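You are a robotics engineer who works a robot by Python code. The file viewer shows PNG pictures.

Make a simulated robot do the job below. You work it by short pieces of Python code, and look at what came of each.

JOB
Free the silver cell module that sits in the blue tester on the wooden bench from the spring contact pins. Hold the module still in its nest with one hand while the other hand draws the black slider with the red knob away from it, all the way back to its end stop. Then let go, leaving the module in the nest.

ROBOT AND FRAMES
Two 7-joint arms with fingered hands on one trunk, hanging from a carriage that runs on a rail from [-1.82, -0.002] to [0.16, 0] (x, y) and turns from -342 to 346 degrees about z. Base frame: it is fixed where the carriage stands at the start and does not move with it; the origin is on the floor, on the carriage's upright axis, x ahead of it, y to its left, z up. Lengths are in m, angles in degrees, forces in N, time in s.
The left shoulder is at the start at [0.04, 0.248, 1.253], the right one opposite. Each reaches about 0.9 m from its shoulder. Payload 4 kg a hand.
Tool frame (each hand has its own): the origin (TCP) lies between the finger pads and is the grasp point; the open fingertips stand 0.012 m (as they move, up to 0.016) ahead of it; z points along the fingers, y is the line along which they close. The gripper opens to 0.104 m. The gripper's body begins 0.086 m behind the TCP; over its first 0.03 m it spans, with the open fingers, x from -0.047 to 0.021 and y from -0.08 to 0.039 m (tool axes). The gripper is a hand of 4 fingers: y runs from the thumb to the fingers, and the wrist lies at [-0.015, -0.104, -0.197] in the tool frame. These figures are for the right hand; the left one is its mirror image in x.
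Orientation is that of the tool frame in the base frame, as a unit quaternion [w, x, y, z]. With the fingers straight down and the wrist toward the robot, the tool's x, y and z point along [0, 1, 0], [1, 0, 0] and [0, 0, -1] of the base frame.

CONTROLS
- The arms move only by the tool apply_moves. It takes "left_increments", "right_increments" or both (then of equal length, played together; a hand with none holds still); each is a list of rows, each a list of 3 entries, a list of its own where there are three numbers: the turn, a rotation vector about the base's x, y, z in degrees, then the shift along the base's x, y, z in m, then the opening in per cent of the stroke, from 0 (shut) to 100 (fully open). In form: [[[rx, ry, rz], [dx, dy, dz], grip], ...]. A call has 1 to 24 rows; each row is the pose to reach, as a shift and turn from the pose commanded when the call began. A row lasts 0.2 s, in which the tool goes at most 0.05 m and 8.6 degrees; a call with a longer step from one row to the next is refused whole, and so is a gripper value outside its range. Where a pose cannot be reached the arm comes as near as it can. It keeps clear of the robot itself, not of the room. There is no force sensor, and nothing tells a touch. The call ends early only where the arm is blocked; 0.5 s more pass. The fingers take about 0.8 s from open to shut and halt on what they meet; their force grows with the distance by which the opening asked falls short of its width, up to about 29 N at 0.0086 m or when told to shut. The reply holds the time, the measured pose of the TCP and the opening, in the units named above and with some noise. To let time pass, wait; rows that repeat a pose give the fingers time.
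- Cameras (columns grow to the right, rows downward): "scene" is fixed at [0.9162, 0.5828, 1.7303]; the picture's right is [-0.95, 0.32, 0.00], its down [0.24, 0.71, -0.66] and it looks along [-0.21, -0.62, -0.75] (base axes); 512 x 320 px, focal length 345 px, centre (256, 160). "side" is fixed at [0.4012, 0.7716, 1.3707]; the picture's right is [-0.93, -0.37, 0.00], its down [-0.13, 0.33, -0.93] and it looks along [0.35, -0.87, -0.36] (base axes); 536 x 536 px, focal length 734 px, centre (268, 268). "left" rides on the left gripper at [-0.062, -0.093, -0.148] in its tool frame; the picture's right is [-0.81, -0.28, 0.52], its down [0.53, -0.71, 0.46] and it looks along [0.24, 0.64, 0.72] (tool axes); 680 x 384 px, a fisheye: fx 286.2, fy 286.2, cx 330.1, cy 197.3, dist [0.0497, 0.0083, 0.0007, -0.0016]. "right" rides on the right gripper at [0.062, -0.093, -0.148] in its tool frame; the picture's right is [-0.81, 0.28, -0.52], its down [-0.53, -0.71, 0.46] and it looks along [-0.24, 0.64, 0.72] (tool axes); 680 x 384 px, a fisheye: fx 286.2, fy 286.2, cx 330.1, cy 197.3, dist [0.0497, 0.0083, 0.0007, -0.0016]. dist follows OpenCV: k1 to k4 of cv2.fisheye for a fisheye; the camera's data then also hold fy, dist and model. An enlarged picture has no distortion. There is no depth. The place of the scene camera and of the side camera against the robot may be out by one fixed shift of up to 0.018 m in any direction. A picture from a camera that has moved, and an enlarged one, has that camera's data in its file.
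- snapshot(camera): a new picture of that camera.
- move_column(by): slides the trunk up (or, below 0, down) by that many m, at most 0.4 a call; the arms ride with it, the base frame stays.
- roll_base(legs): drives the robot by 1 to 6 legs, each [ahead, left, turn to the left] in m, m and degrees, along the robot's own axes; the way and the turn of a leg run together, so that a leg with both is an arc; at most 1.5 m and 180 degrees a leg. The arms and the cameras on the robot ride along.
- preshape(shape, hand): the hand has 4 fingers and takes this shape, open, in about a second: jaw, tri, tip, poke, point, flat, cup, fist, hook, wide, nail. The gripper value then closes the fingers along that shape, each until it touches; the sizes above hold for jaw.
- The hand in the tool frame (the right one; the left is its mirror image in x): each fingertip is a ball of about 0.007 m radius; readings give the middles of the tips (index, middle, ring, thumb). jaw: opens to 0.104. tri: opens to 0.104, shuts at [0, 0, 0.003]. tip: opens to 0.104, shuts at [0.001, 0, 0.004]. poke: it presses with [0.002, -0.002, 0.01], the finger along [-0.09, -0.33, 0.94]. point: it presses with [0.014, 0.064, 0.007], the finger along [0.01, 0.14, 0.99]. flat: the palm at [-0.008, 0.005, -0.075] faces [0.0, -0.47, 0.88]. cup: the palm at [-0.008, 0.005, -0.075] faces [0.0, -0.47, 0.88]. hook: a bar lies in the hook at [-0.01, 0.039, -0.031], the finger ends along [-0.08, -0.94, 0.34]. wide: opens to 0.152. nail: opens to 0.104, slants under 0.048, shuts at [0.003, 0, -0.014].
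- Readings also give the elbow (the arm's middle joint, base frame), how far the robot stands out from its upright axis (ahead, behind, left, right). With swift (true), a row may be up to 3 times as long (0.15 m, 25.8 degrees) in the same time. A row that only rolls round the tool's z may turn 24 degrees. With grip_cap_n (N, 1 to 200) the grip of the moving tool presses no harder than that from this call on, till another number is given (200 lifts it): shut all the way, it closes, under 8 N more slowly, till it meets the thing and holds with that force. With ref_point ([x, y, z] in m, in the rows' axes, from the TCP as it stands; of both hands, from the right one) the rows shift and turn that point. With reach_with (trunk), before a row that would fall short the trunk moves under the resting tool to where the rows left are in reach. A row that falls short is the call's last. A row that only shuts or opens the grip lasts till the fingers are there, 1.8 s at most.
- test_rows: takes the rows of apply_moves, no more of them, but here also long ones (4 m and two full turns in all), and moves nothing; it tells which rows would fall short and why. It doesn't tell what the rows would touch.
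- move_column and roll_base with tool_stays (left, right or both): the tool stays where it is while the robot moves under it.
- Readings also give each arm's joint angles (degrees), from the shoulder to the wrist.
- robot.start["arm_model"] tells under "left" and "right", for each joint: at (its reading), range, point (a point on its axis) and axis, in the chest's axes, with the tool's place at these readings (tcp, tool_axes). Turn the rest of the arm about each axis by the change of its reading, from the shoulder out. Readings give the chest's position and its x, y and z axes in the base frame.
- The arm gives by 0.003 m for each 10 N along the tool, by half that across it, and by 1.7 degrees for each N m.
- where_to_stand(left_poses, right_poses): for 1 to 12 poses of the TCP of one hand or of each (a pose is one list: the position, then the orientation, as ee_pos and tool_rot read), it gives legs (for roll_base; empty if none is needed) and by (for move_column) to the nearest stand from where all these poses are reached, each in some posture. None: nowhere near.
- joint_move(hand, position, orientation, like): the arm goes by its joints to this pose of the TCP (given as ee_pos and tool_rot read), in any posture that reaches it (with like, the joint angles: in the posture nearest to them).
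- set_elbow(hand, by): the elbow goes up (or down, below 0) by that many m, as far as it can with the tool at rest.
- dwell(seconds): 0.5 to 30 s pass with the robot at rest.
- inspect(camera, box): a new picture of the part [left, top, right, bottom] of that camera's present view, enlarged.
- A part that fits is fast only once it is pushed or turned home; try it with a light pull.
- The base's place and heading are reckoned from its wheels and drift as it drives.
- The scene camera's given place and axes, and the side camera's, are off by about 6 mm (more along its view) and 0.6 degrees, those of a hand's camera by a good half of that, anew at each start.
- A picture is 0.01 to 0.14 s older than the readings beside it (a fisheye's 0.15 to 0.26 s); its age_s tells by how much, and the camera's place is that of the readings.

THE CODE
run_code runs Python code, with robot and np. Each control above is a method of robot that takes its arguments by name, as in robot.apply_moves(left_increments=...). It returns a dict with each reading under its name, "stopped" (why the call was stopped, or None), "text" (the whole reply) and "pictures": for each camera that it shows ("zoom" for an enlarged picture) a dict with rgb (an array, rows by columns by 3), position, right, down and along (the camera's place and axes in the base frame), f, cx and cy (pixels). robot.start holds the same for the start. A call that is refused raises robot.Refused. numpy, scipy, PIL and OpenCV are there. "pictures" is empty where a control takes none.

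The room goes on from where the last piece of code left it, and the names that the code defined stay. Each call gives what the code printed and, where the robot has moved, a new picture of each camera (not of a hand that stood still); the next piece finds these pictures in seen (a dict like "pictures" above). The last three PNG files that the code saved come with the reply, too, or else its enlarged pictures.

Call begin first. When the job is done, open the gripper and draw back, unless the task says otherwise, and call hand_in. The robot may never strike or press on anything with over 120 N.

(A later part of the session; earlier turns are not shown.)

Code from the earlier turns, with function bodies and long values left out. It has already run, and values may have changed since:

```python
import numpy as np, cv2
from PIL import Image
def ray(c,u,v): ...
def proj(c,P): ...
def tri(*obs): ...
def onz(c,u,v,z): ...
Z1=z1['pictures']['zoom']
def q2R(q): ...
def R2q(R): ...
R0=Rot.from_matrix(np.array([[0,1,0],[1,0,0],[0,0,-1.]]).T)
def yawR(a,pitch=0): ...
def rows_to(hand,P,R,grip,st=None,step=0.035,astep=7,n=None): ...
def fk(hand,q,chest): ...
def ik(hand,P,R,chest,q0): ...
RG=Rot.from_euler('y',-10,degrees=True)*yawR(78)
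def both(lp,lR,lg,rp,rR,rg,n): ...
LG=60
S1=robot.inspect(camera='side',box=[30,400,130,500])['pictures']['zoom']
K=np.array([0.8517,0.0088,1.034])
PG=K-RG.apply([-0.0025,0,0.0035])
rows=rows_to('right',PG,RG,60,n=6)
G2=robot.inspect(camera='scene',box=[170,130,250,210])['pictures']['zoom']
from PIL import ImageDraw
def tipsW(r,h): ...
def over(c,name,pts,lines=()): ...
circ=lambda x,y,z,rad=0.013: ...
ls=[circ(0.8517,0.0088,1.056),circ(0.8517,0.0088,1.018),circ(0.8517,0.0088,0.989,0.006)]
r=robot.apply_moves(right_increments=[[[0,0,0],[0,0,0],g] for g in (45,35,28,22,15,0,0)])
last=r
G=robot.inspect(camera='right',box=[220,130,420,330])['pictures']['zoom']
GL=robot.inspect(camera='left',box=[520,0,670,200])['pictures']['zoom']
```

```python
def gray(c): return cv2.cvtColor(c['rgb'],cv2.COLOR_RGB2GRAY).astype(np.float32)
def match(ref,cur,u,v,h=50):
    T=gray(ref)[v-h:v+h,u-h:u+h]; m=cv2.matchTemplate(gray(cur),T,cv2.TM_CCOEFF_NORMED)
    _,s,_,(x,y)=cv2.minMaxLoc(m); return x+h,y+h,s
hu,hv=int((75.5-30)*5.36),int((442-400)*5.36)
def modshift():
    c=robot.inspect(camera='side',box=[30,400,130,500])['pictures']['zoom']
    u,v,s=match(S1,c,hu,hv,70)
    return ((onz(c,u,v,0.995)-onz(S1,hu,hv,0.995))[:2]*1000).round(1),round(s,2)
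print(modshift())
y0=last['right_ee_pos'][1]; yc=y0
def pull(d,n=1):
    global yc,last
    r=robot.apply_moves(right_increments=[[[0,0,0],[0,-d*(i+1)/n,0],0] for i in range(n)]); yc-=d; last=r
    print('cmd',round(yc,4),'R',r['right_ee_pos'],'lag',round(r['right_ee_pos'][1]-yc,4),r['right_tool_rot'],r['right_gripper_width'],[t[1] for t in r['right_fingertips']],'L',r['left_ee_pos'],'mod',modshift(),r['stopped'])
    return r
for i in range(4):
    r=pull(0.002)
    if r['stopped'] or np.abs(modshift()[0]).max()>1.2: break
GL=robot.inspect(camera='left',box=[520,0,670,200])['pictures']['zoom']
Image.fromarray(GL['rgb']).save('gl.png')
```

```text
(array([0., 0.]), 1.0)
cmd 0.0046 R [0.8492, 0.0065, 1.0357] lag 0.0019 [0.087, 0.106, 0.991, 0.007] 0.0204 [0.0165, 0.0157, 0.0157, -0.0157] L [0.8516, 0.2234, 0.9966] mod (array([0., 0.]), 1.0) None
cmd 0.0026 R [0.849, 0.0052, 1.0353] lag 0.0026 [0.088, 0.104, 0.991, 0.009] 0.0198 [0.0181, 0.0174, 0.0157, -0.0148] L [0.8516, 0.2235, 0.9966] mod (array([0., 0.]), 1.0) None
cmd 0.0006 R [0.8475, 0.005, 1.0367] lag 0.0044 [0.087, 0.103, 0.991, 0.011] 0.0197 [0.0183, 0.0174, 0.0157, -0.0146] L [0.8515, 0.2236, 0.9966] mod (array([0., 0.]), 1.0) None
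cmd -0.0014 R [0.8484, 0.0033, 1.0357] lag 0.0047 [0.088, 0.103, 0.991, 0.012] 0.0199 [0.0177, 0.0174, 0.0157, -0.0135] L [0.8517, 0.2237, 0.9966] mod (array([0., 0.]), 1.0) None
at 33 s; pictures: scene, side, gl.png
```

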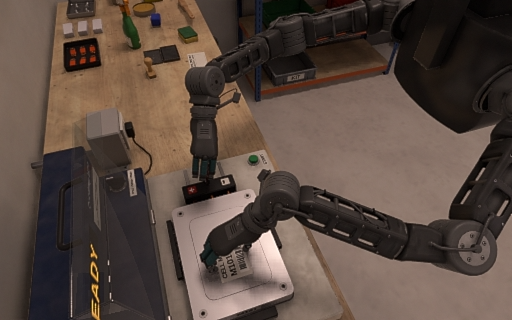

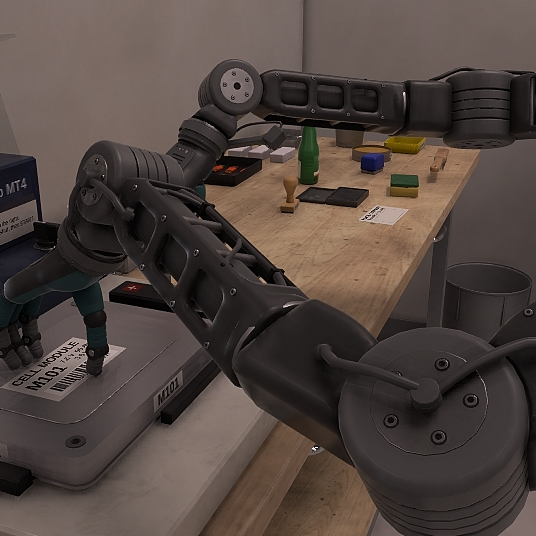

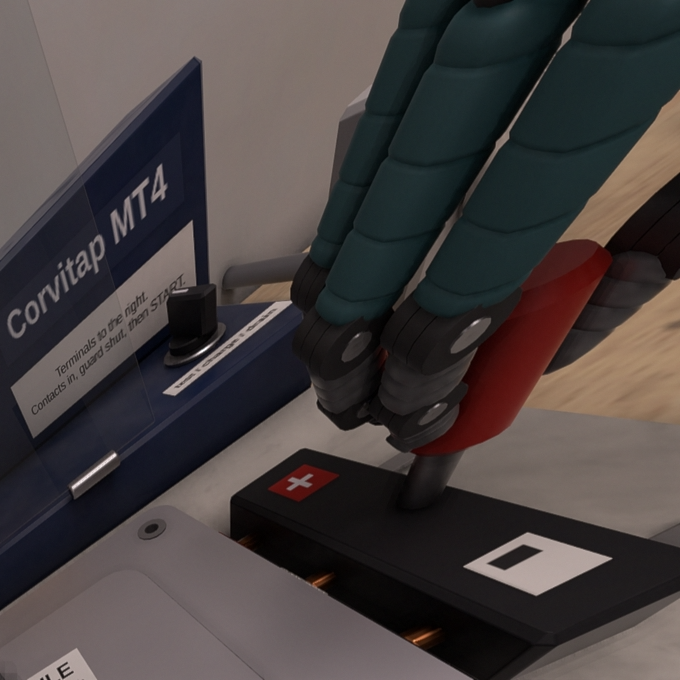

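```python
def slider():
    c=robot.inspect(camera='scene',box=[170,140,250,220])['pictures']['zoom']
    im=c['rgb'].astype(int)
    m=((im[...,0]>90)&(im[...,0]>2.2*im[...,1])&(im[...,0]>2.2*im[...,2])).astype(np.uint8)
    m[:,205:]=0
    if m.sum()<30: return None
    vs,us=np.nonzero(m); return onz(c,us.mean(),vs.mean(),0.99)[:2],int(m.sum())
print(slider())
for i in range(5):
    r=pull(0.002); print('   slider',slider())
    if r['stopped'] or np.abs(modshift()[0]).max()>1.2: break
GL=robot.inspect(camera='left',box=[520,0,670,200])['pictures']['zoom']
Image.fromarray(GL['rgb']).save('gl.png')
```

```text
None
cmd -0.0034 R [0.8485, 0.0028, 1.0357] lag 0.0062 [0.089, 0.105, 0.99, 0.012] 0.0199 [0.0179, 0.0183, 0.0157, -0.0135] L [0.8518, 0.2238, 0.9966] mod (array([0., 0.]), 1.0) None
   slider None
cmd -0.0054 R [0.8476, 0.0009, 1.0356] lag 0.0063 [0.089, 0.105, 0.99, 0.013] 0.0201 [0.0196, 0.0183, 0.0157, -0.0132] L [0.8517, 0.2239, 0.9966] mod (array([0., 0.]), 1.0) None
   slider None
cmd -0.0074 R [0.8483, -0.0002, 1.0363] lag 0.0072 [0.089, 0.102, 0.991, 0.014] 0.02 [0.0196, 0.0175, 0.0157, -0.0132] L [0.8516, 0.2239, 0.9966] mod (array([0., 0.]), 1.0) None
   slider None
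cmd -0.0094 R [0.8475, -0.0024, 1.0366] lag 0.007 [0.089, 0.102, 0.991, 0.014] 0.02 [0.0196, 0.0175, 0.0157, -0.0132] L [0.8516, 0.224, 0.9966] mod (array([0., 0.]), 1.0) None
   slider None
cmd -0.0114 R [0.848, -0.0067, 1.0359] lag 0.0047 [0.088, 0.103, 0.991, 0.012] 0.0196 [0.0195, 0.0183, 0.0157, -0.0138] L [0.8516, 0.2238, 0.9966] mod (array([0., 0.]), 1.0) None
   slider None
at 35 s; pictures: scene, right, side, gl.png
```

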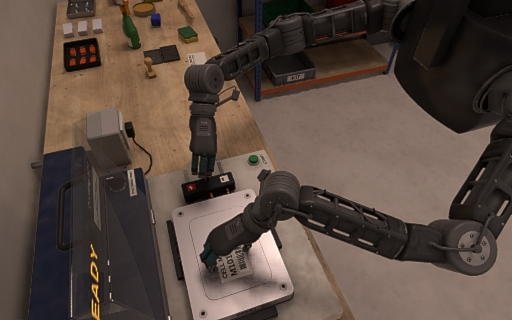

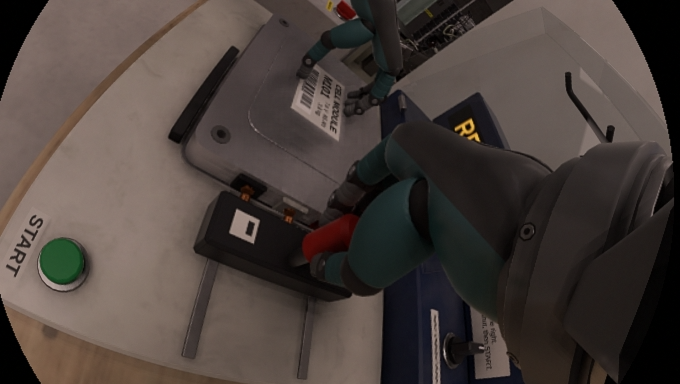

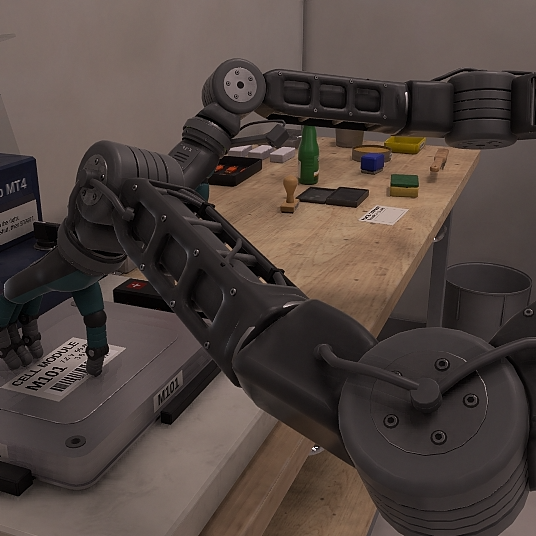

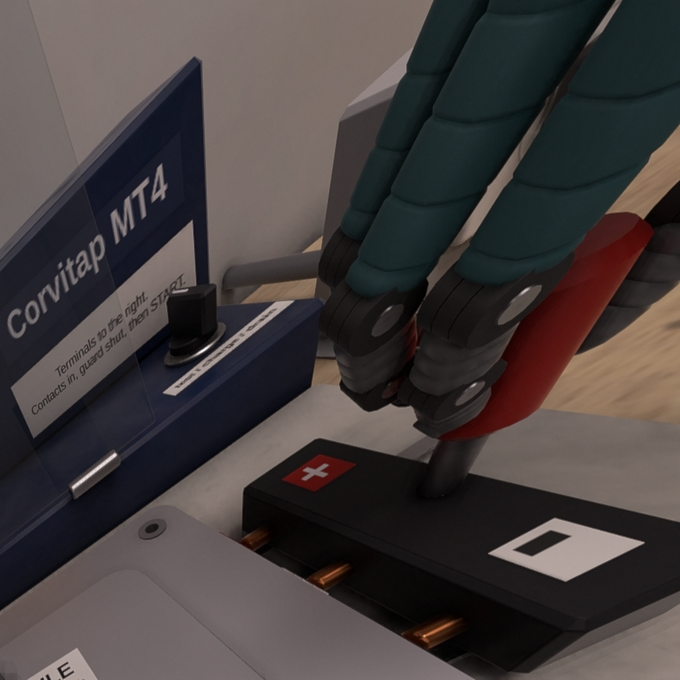

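```python
def slider():
    c=robot.inspect(camera='left',box=[500,0,660,140])['pictures']['zoom']
    im=c['rgb'].astype(int)
    m=((im[...,0]>50)&(im[...,0]>2.2*im[...,1])&(im[...,0]>2.2*im[...,2])).astype(np.uint8)
    n,lab,st,cen=cv2.connectedComponentsWithStats(m)
    out=[]
    for i in range(1,n):
        if st[i,4]>150:
            P=onz(c,cen[i][0],cen[i][1],0.9887)
            if 0.88<P[0]<0.915: out.append((P[:2].tolist(),int(st[i,4])))
    return out
print(slider())
for i in range(18):
    r=pull(0.004); print('   slider',slider())
    if r['stopped'] or np.abs(modshift()[0]).max()>1.2 or r['right_ee_pos'][1]-yc>0.0075: break
GL=robot.inspect(camera='left',box=[520,0,670,200])['pictures']['zoom']
Image.fromarray(GL['rgb']).save('gl.png')
G=robot.inspect(camera='right',box=[150,110,370,330])['pictures']['zoom']
Image.fromarray(G['rgb']).save('g.png')
```

```text
[([0.8909, -0.0879], 15216), ([0.8952, 0.0122], 1423)]
cmd -0.0154 R [0.8483, -0.0102, 1.0361] lag 0.0052 [0.088, 0.104, 0.991, 0.011] 0.0196 [0.0195, 0.0171, 0.0157, -0.014] L [0.8516, 0.2238, 0.9966] mod (array([0., 0.]), 1.0) None
   slider [([0.8908, -0.0926], 15881), ([0.8952, 0.0091], 1456)]
cmd -0.0194 R [0.8483, -0.0149, 1.0359] lag 0.0045 [0.087, 0.104, 0.991, 0.011] 0.0196 [0.0195, 0.0171, 0.0157, -0.014] L [0.8516, 0.2238, 0.9966] mod (array([0., 0.]), 0.99) None
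   slider [([0.8901, -0.0984], 16022), ([0.8952, 0.0043], 1460)]
cmd -0.0234 R [0.8478, -0.0182, 1.0351] lag 0.0052 [0.087, 0.104, 0.991, 0.01] 0.0196 [0.0195, 0.0171, 0.0157, -0.014] L [0.8516, 0.2238, 0.9966] mod (array([0., 0.]), 1.0) None
   slider [([0.8863, -0.098], 14688), ([0.8952, -0.0016], 1539)]
cmd -0.0274 R [0.8489, -0.0234, 1.0357] lag 0.004 [0.088, 0.104, 0.991, 0.01] 0.0196 [0.0195, 0.0171, 0.0157, -0.014] L [0.8517, 0.2238, 0.9966] mod (array([0., 0.]), 1.0) None
   slider [([0.8823, -0.096], 12153), ([0.8952, -0.0056], 1531)]
cmd -0.0314 R [0.8482, -0.0283, 1.036] lag 0.0031 [0.087, 0.104, 0.991, 0.009] 0.0196 [0.0195, 0.0171, 0.0157, -0.014] L [0.8516, 0.2238, 0.9966] mod (array([0., 0.]), 1.0) None
   slider [([0.8952, -0.0093], 1553)]
cmd -0.0354 R [0.8489, -0.0313, 1.0357] lag 0.0041 [0.088, 0.104, 0.991, 0.01] 0.0196 [0.0195, 0.0171, 0.0157, -0.014] L [0.8516, 0.2238, 0.9966] mod (array([0., 0.]), 1.0) None
   slider [([0.8952, -0.0149], 1601)]
cmd -0.0394 R [0.848, -0.0352, 1.0369] lag 0.0042 [0.088, 0.104, 0.991, 0.01] 0.0196 [0.0195, 0.0171, 0.0157, -0.014] L [0.8516, 0.2238, 0.9966] mod (array([0., 0.]), 1.0) None
   slider [([0.8952, -0.0188], 1585)]
cmd -0.0434 R [0.848, -0.0393, 1.0363] lag 0.0041 [0.088, 0.104, 0.991, 0.01] 0.0196 [0.0195, 0.0171, 0.0157, -0.014] L [0.8516, 0.2238, 0.9966] mod (array([0., 0.]), 1.0) None
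   slider [([0.8952, -0.0205], 1656)]
cmd -0.0474 R [0.8461, -0.0401, 1.0358] lag 0.0073 [0.088, 0.102, 0.991, 0.012] 0.0196 [0.0189, 0.0178, 0.0157, -0.014] L [0.8516, 0.2242, 0.9966] mod (array([0., 0.]), 1.0) None
   slider [([0.896, -0.0246], 1692)]
cmd -0.0514 R [0.8469, -0.0399, 1.0364] lag 0.0115 [0.087, 0.101, 0.991, 0.013] 0.0199 [0.0204, 0.0189, 0.0157, -0.0131] L [0.8517, 0.2254, 0.9966] mod (array([0., 0.]), 1.0) None
   slider [([0.8964, -0.0237], 1672)]
at 41 s; pictures: scene, right, side, gl.png, g.png
```

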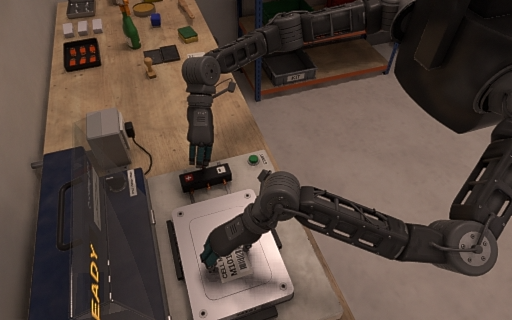

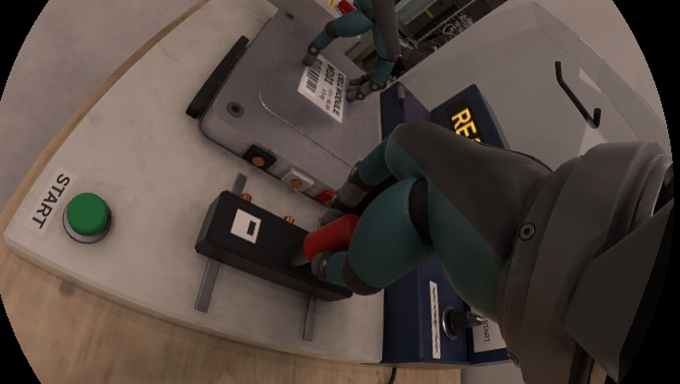

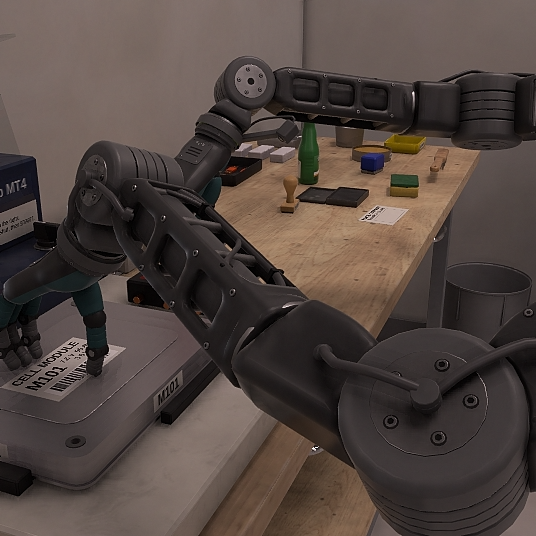

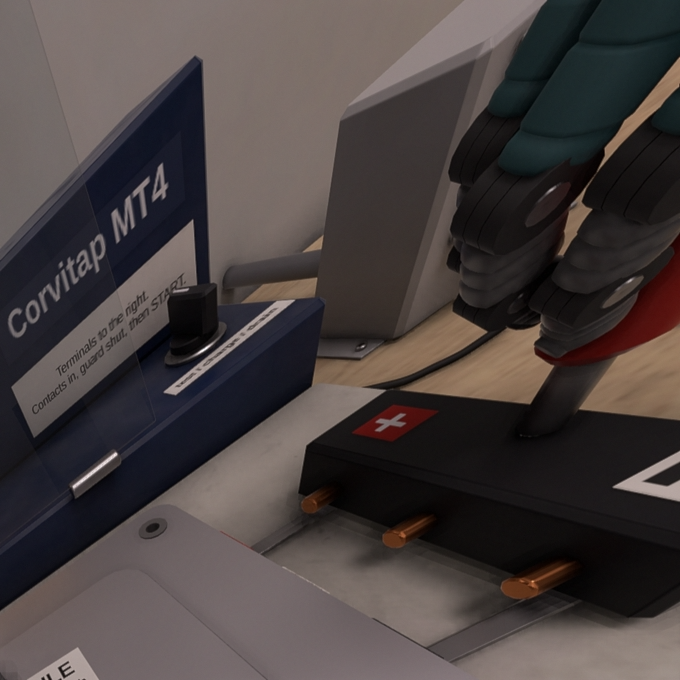

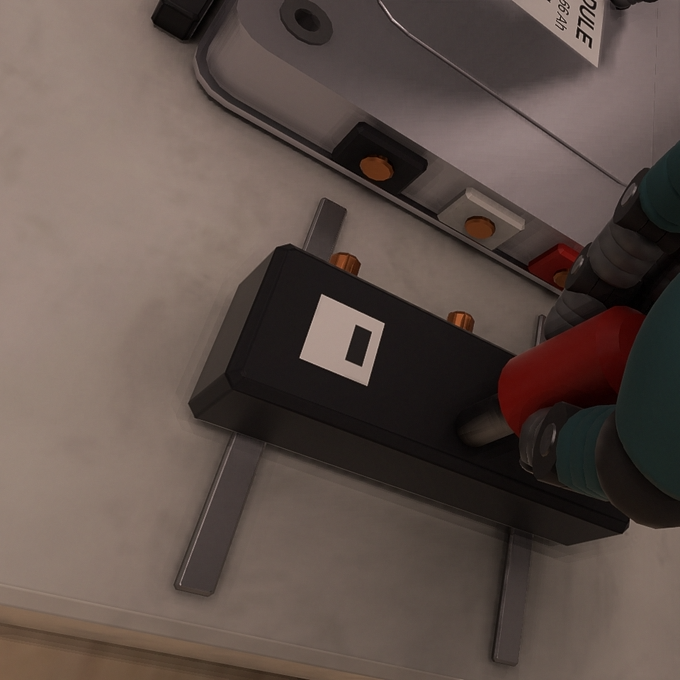

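```python
def minus():
    c=robot.inspect(camera='scene',box=[180,155,250,205])['pictures']['zoom']
    g=gray(c); 
    u0,v0=proj(c,onz(Z1,247.5,73,0.9887)+np.array([0,-0.045,0]))
    u0,v0=int(u0),int(v0); h=30
    w=g[v0-h:v0+h,u0-h:u0+h]
    m=(w>110).astype(np.uint8)
    n,lab,st,cen=cv2.connectedComponentsWithStats(m)
    i=1+np.argmin([np.hypot(*(cen[k]-h))+ (1000 if st[k,4]<150 else 0) for k in range(1,n)])
    hull=cv2.convexHull(np.argwhere(lab==i)[:,::-1].astype(np.int32));M=cv2.moments(hull)
    P=onz(c,u0-h+M['m10']/M['m00']+0.5,v0-h+M['m01']/M['m00']+0.5,0.9887)
    return ((P-onz(Z1,247.5,73,0.9887))[:2]*1000).round(1),int(st[i,4])
print('loaded',minus())
pull(-0.006,2); print('eased',minus())
pull(-0.002); print('eased',minus())
pull(0.004); print('again',minus())
pull(0.003); print('again',minus())
pull(-0.005,2); print('eased',minus())
c=robot.inspect(camera='scene',box=[160,140,260,220])['pictures']['zoom'];Image.fromarray(c['rgb']).save('s.png')
```

```text
loaded (array([  0.2, -41.7]), 1401)
cmd -0.0454 R [0.8474, -0.0396, 1.0362] lag 0.0058 [0.087, 0.102, 0.991, 0.011] 0.0191 [0.0204, 0.0187, 0.0157, -0.0131] L [0.8517, 0.2251, 0.9966] mod (array([0., 0.]), 1.0) None
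eased (array([  0.2, -41.7]), 1401)
cmd -0.0434 R [0.8471, -0.0394, 1.0358] lag 0.004 [0.087, 0.102, 0.991, 0.01] 0.0186 [0.0194, 0.0187, 0.0157, -0.0143] L [0.8517, 0.225, 0.9966] mod (array([0., 0.]), 1.0) None
eased (array([  0.2, -41.7]), 1399)
cmd -0.0474 R [0.847, -0.0397, 1.0359] lag 0.0077 [0.087, 0.102, 0.991, 0.011] 0.0186 [0.0194, 0.0187, 0.0157, -0.0143] L [0.8517, 0.2252, 0.9966] mod (array([0., 0.]), 1.0) None
again (array([  0.2, -41.7]), 1399)
cmd -0.0504 R [0.8471, -0.0404, 1.0361] lag 0.01 [0.087, 0.101, 0.991, 0.013] 0.0187 [0.0204, 0.0187, 0.0157, -0.0132] L [0.8517, 0.2253, 0.9966] mod (array([0., 0.]), 0.99) None
again (array([  0.2, -41.7]), 1399)
cmd -0.0454 R [0.8474, -0.04, 1.036] lag 0.0054 [0.088, 0.103, 0.991, 0.012] 0.0196 [0.0189, 0.0178, 0.0157, -0.0139] L [0.8518, 0.2251, 0.9966] mod (array([0., 0.]), 1.0) None
eased (array([  0.2, -41.7]), 1399)
at 44 s; pictures: scene, side, s.png
```

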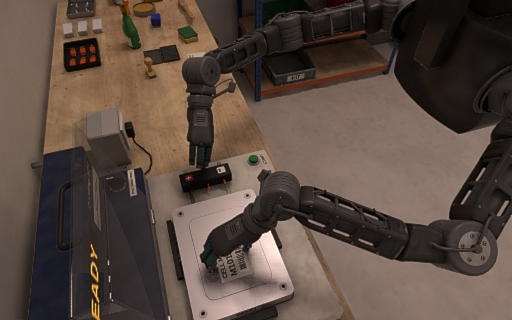

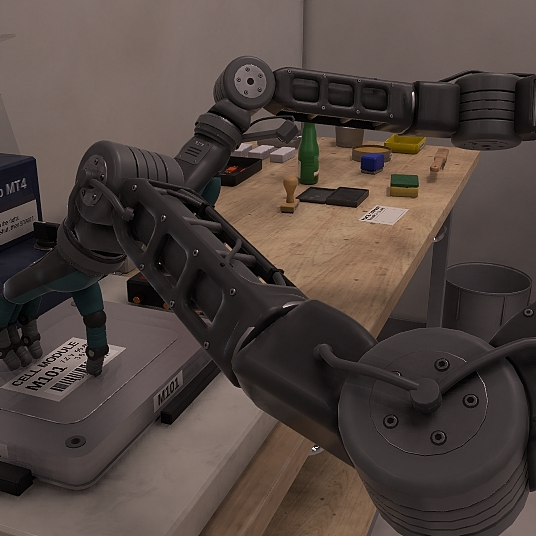

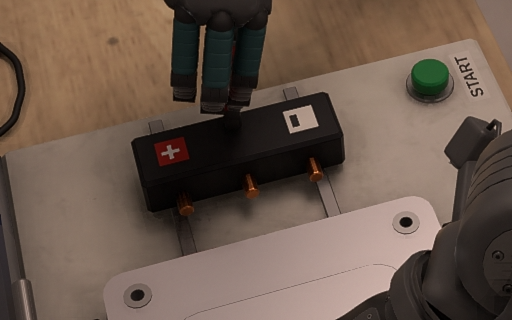

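```python
r=robot.apply_moves(right_increments=[[[0,0,0],[0,0,0],g] for g in (12,20,28,36,48,60,60)]); last=r
print(r['right_ee_pos'],r['right_gripper_width'],minus(),modshift())
up=-RG.apply([0,0,1]); print(up)
r=robot.apply_moves(right_increments=[[[0,0,0],(up*d+np.array([0,0.003,0])).tolist(),60] for d in (0.01,0.025,0.045,0.07,0.095)]); last=r
print(r['right_ee_pos'],r['stopped'],minus(),modshift())
```

```text
[0.8482, -0.0423, 1.0359] 0.0609 (array([  0.2, -41.8]), 1401) (array([0., 0.]), 0.99)
[-0.17364818 -0.          0.98480775]
[0.8303, -0.0396, 1.1284] None (array([  0.3, -41.7]), 1391) (array([0., 0.]), 1.0)
at 49 s; pictures: scene, right, side, 179_zoom.png, 181_zoom.png, 182_zoom.png
```

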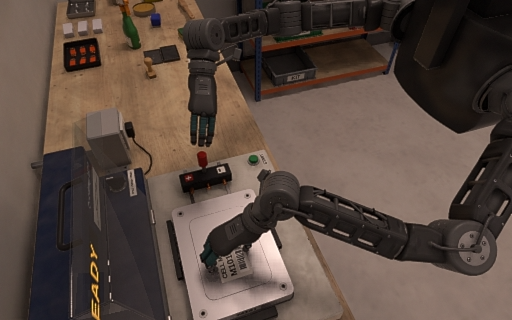

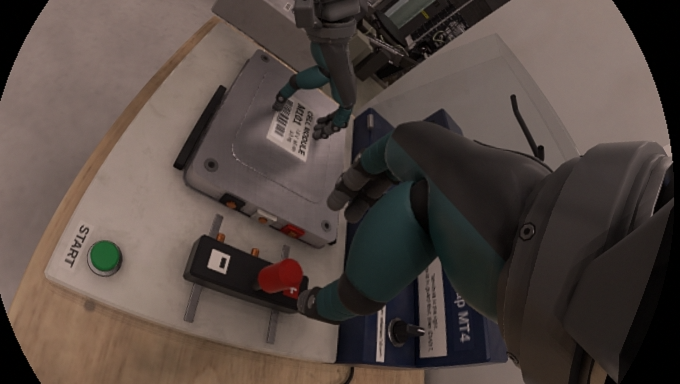

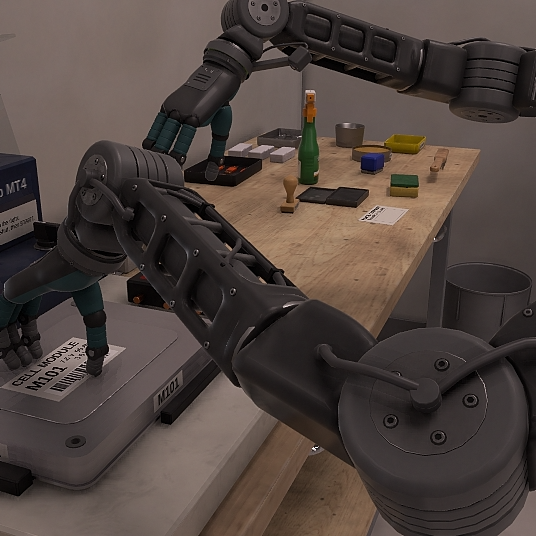

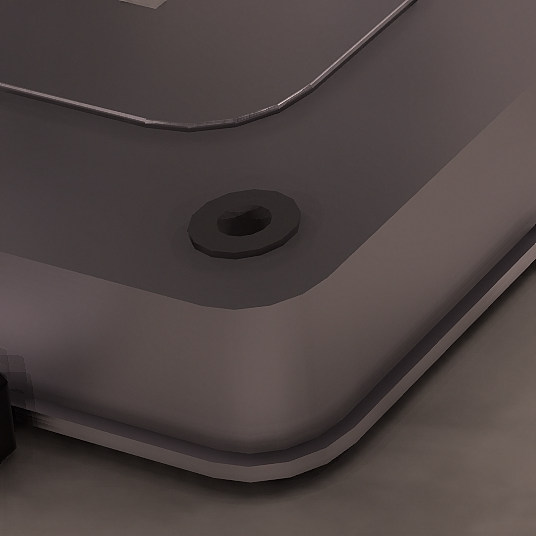

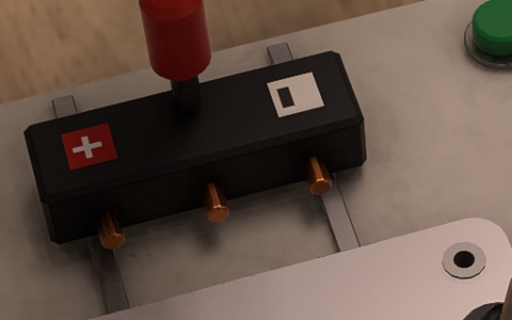

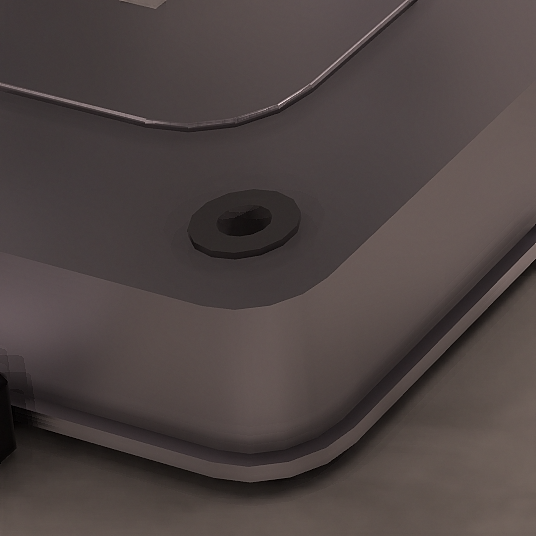

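```python
r=robot.apply_moves(left_increments=[[[0,0,0],[0,0,d],LG] for d in (0.004,0.008,0.013,0.025,0.05,0.085,0.12)]); last=r
print(r['left_ee_pos'],r['stopped'],modshift())
L,Rr=both([0.70,0.24,1.2],R0,100,[0.73,-0.17,1.23],RG,100,8)
print(robot.test_rows(left_increments=L,right_increments=Rr)['text'])
r=robot.apply_moves(left_increments=L,right_increments=Rr); last=r; print(r['text'])
r=robot.dwell(seconds=2)
print(minus(),modshift())
c=robot.inspect(camera='scene',box=[150,140,310,320])['pictures']['zoom']
Image.fromarray(np.vstack([Z1['rgb'],c['rgb']])).save('cmp.png')
c=robot.inspect(camera='left',box=[380,70,600,270])['pictures']['zoom'];Image.fromarray(c['rgb']).save('fl.png')
```

```text
[0.8503, 0.2254, 1.1083] None (array([0., 0.]), 0.96)
every row is in reach
left fingertips at the last pose, as now bent (base frame): [[0.737, 0.233, 1.195], [0.738, 0.25, 1.195], [0.737, 0.266, 1.199], [0.66, 0.239, 1.196]]
right fingertips at the last pose, as now bent (base frame): [[0.735, -0.131, 1.229], [0.751, -0.134, 1.232], [0.766, -0.137, 1.238], [0.724, -0.207, 1.229]]
clock: 53.4
left_ee_pos: [0.7002, 0.2376, 1.1994]
left_tool_rot: [-0.002, 0.71, 0.704, 0.001]
left_gripper_width: 0.0967
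left_shape: jaw
left_fingertips: [[-0.0061, 0.0585, 0.0022], [0.0106, 0.0594, 0.0047], [0.028, 0.0595, 0.0007], [-0.0005, -0.0597, 0.001]]
left_joint angles: [65.9, 46.3, -36.7, 112.9, 55.3, -104.1, 42.5]
left_elbow: [0.4191, 0.471, 1.1803]
right_ee_pos: [0.7331, -0.1696, 1.2321]
right_tool_rot: [0.086, 0.106, 0.991, 0.011]
right_gripper_width: 0.1041
right_shape: jaw
right_fingertips: [[0.0058, 0.0592, 0.0031], [-0.0108, 0.0587, 0.0037], [-0.0266, 0.0596, -0.0007], [0.0004, -0.0586, 0.0018]]
right_joint angles: [86.0, 44.8, -57.3, 88.9, 101.3, -82.3, -35.7]
right_elbow: [0.443, -0.4572, 1.2513]
left joints allow a turn about the tool's z of: [170.0, -150.0]
right joints allow a turn about the tool's z of: [220.0, -120.0]
trunk travel left (down, up): [-0.375, 0.388]
robot x, y, heading: [0.1566, -0.0011, 0.3]
stands out: [0.626, 0.094, 0.553, 0.54]
chest position: [0.1545, -0.0003, 1.2539]
chest axes: [[1.0, 0.0012, 0.0001], [-0.0012, 1.0, 0.0], [-0.0001, 0.0, 1.0]]
(array([  0.3, -41.7]), 1391) (array([0., 0.]), 0.95)
at 56 s; pictures: scene, right, left, side, cmp.png, fl.png
```

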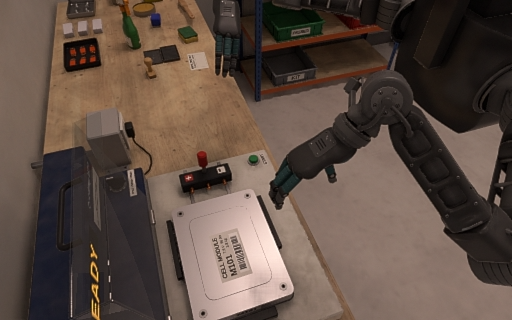

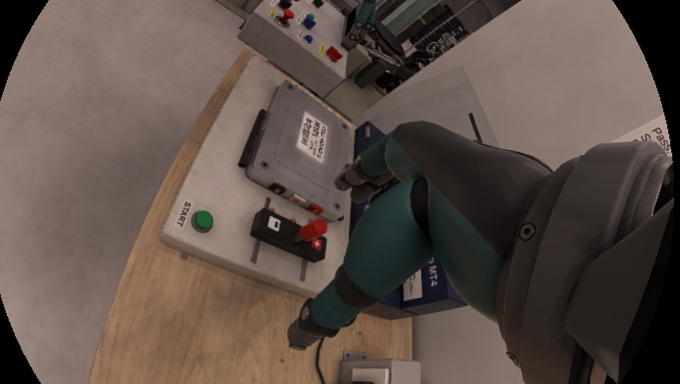

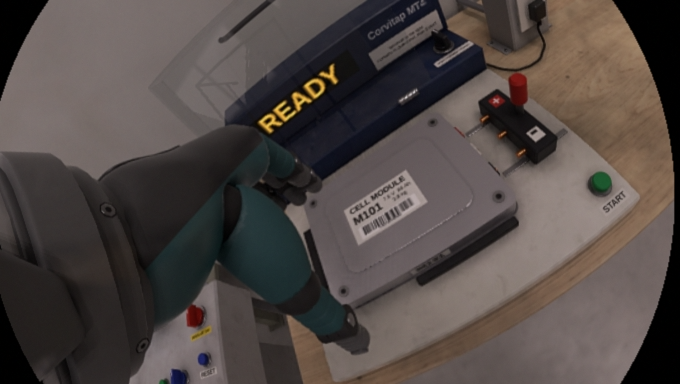

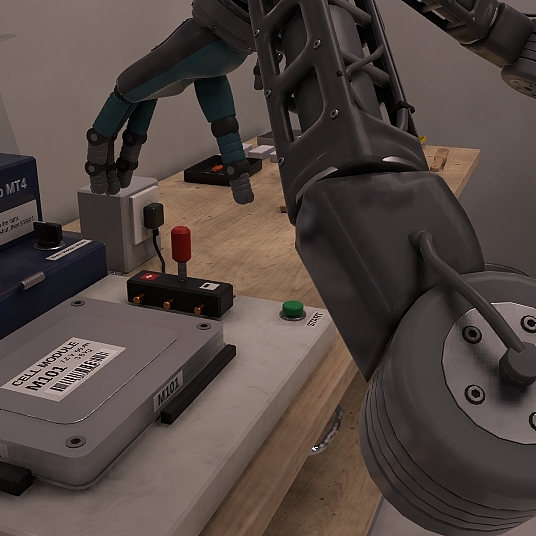

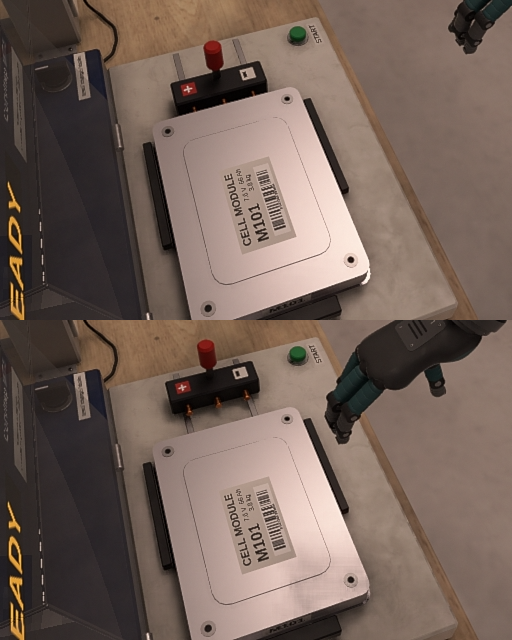

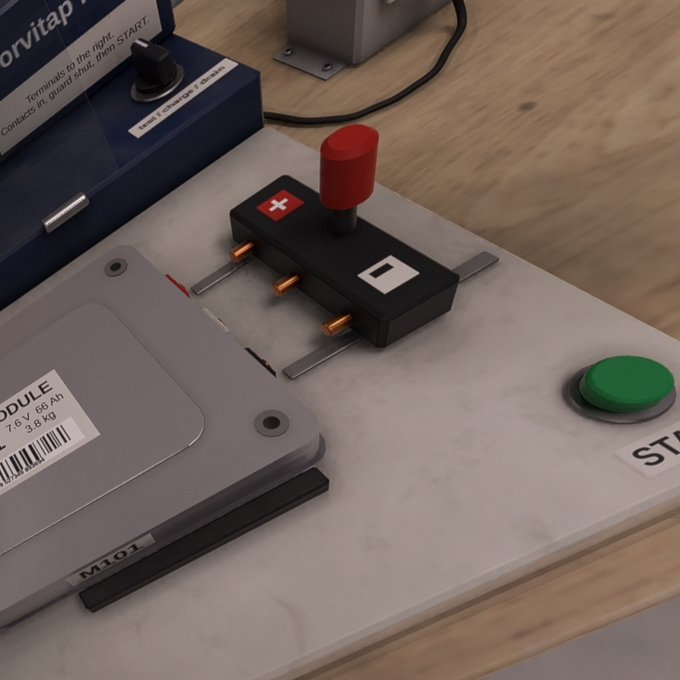

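Request:
hand_in()

```text
Handed in.
```

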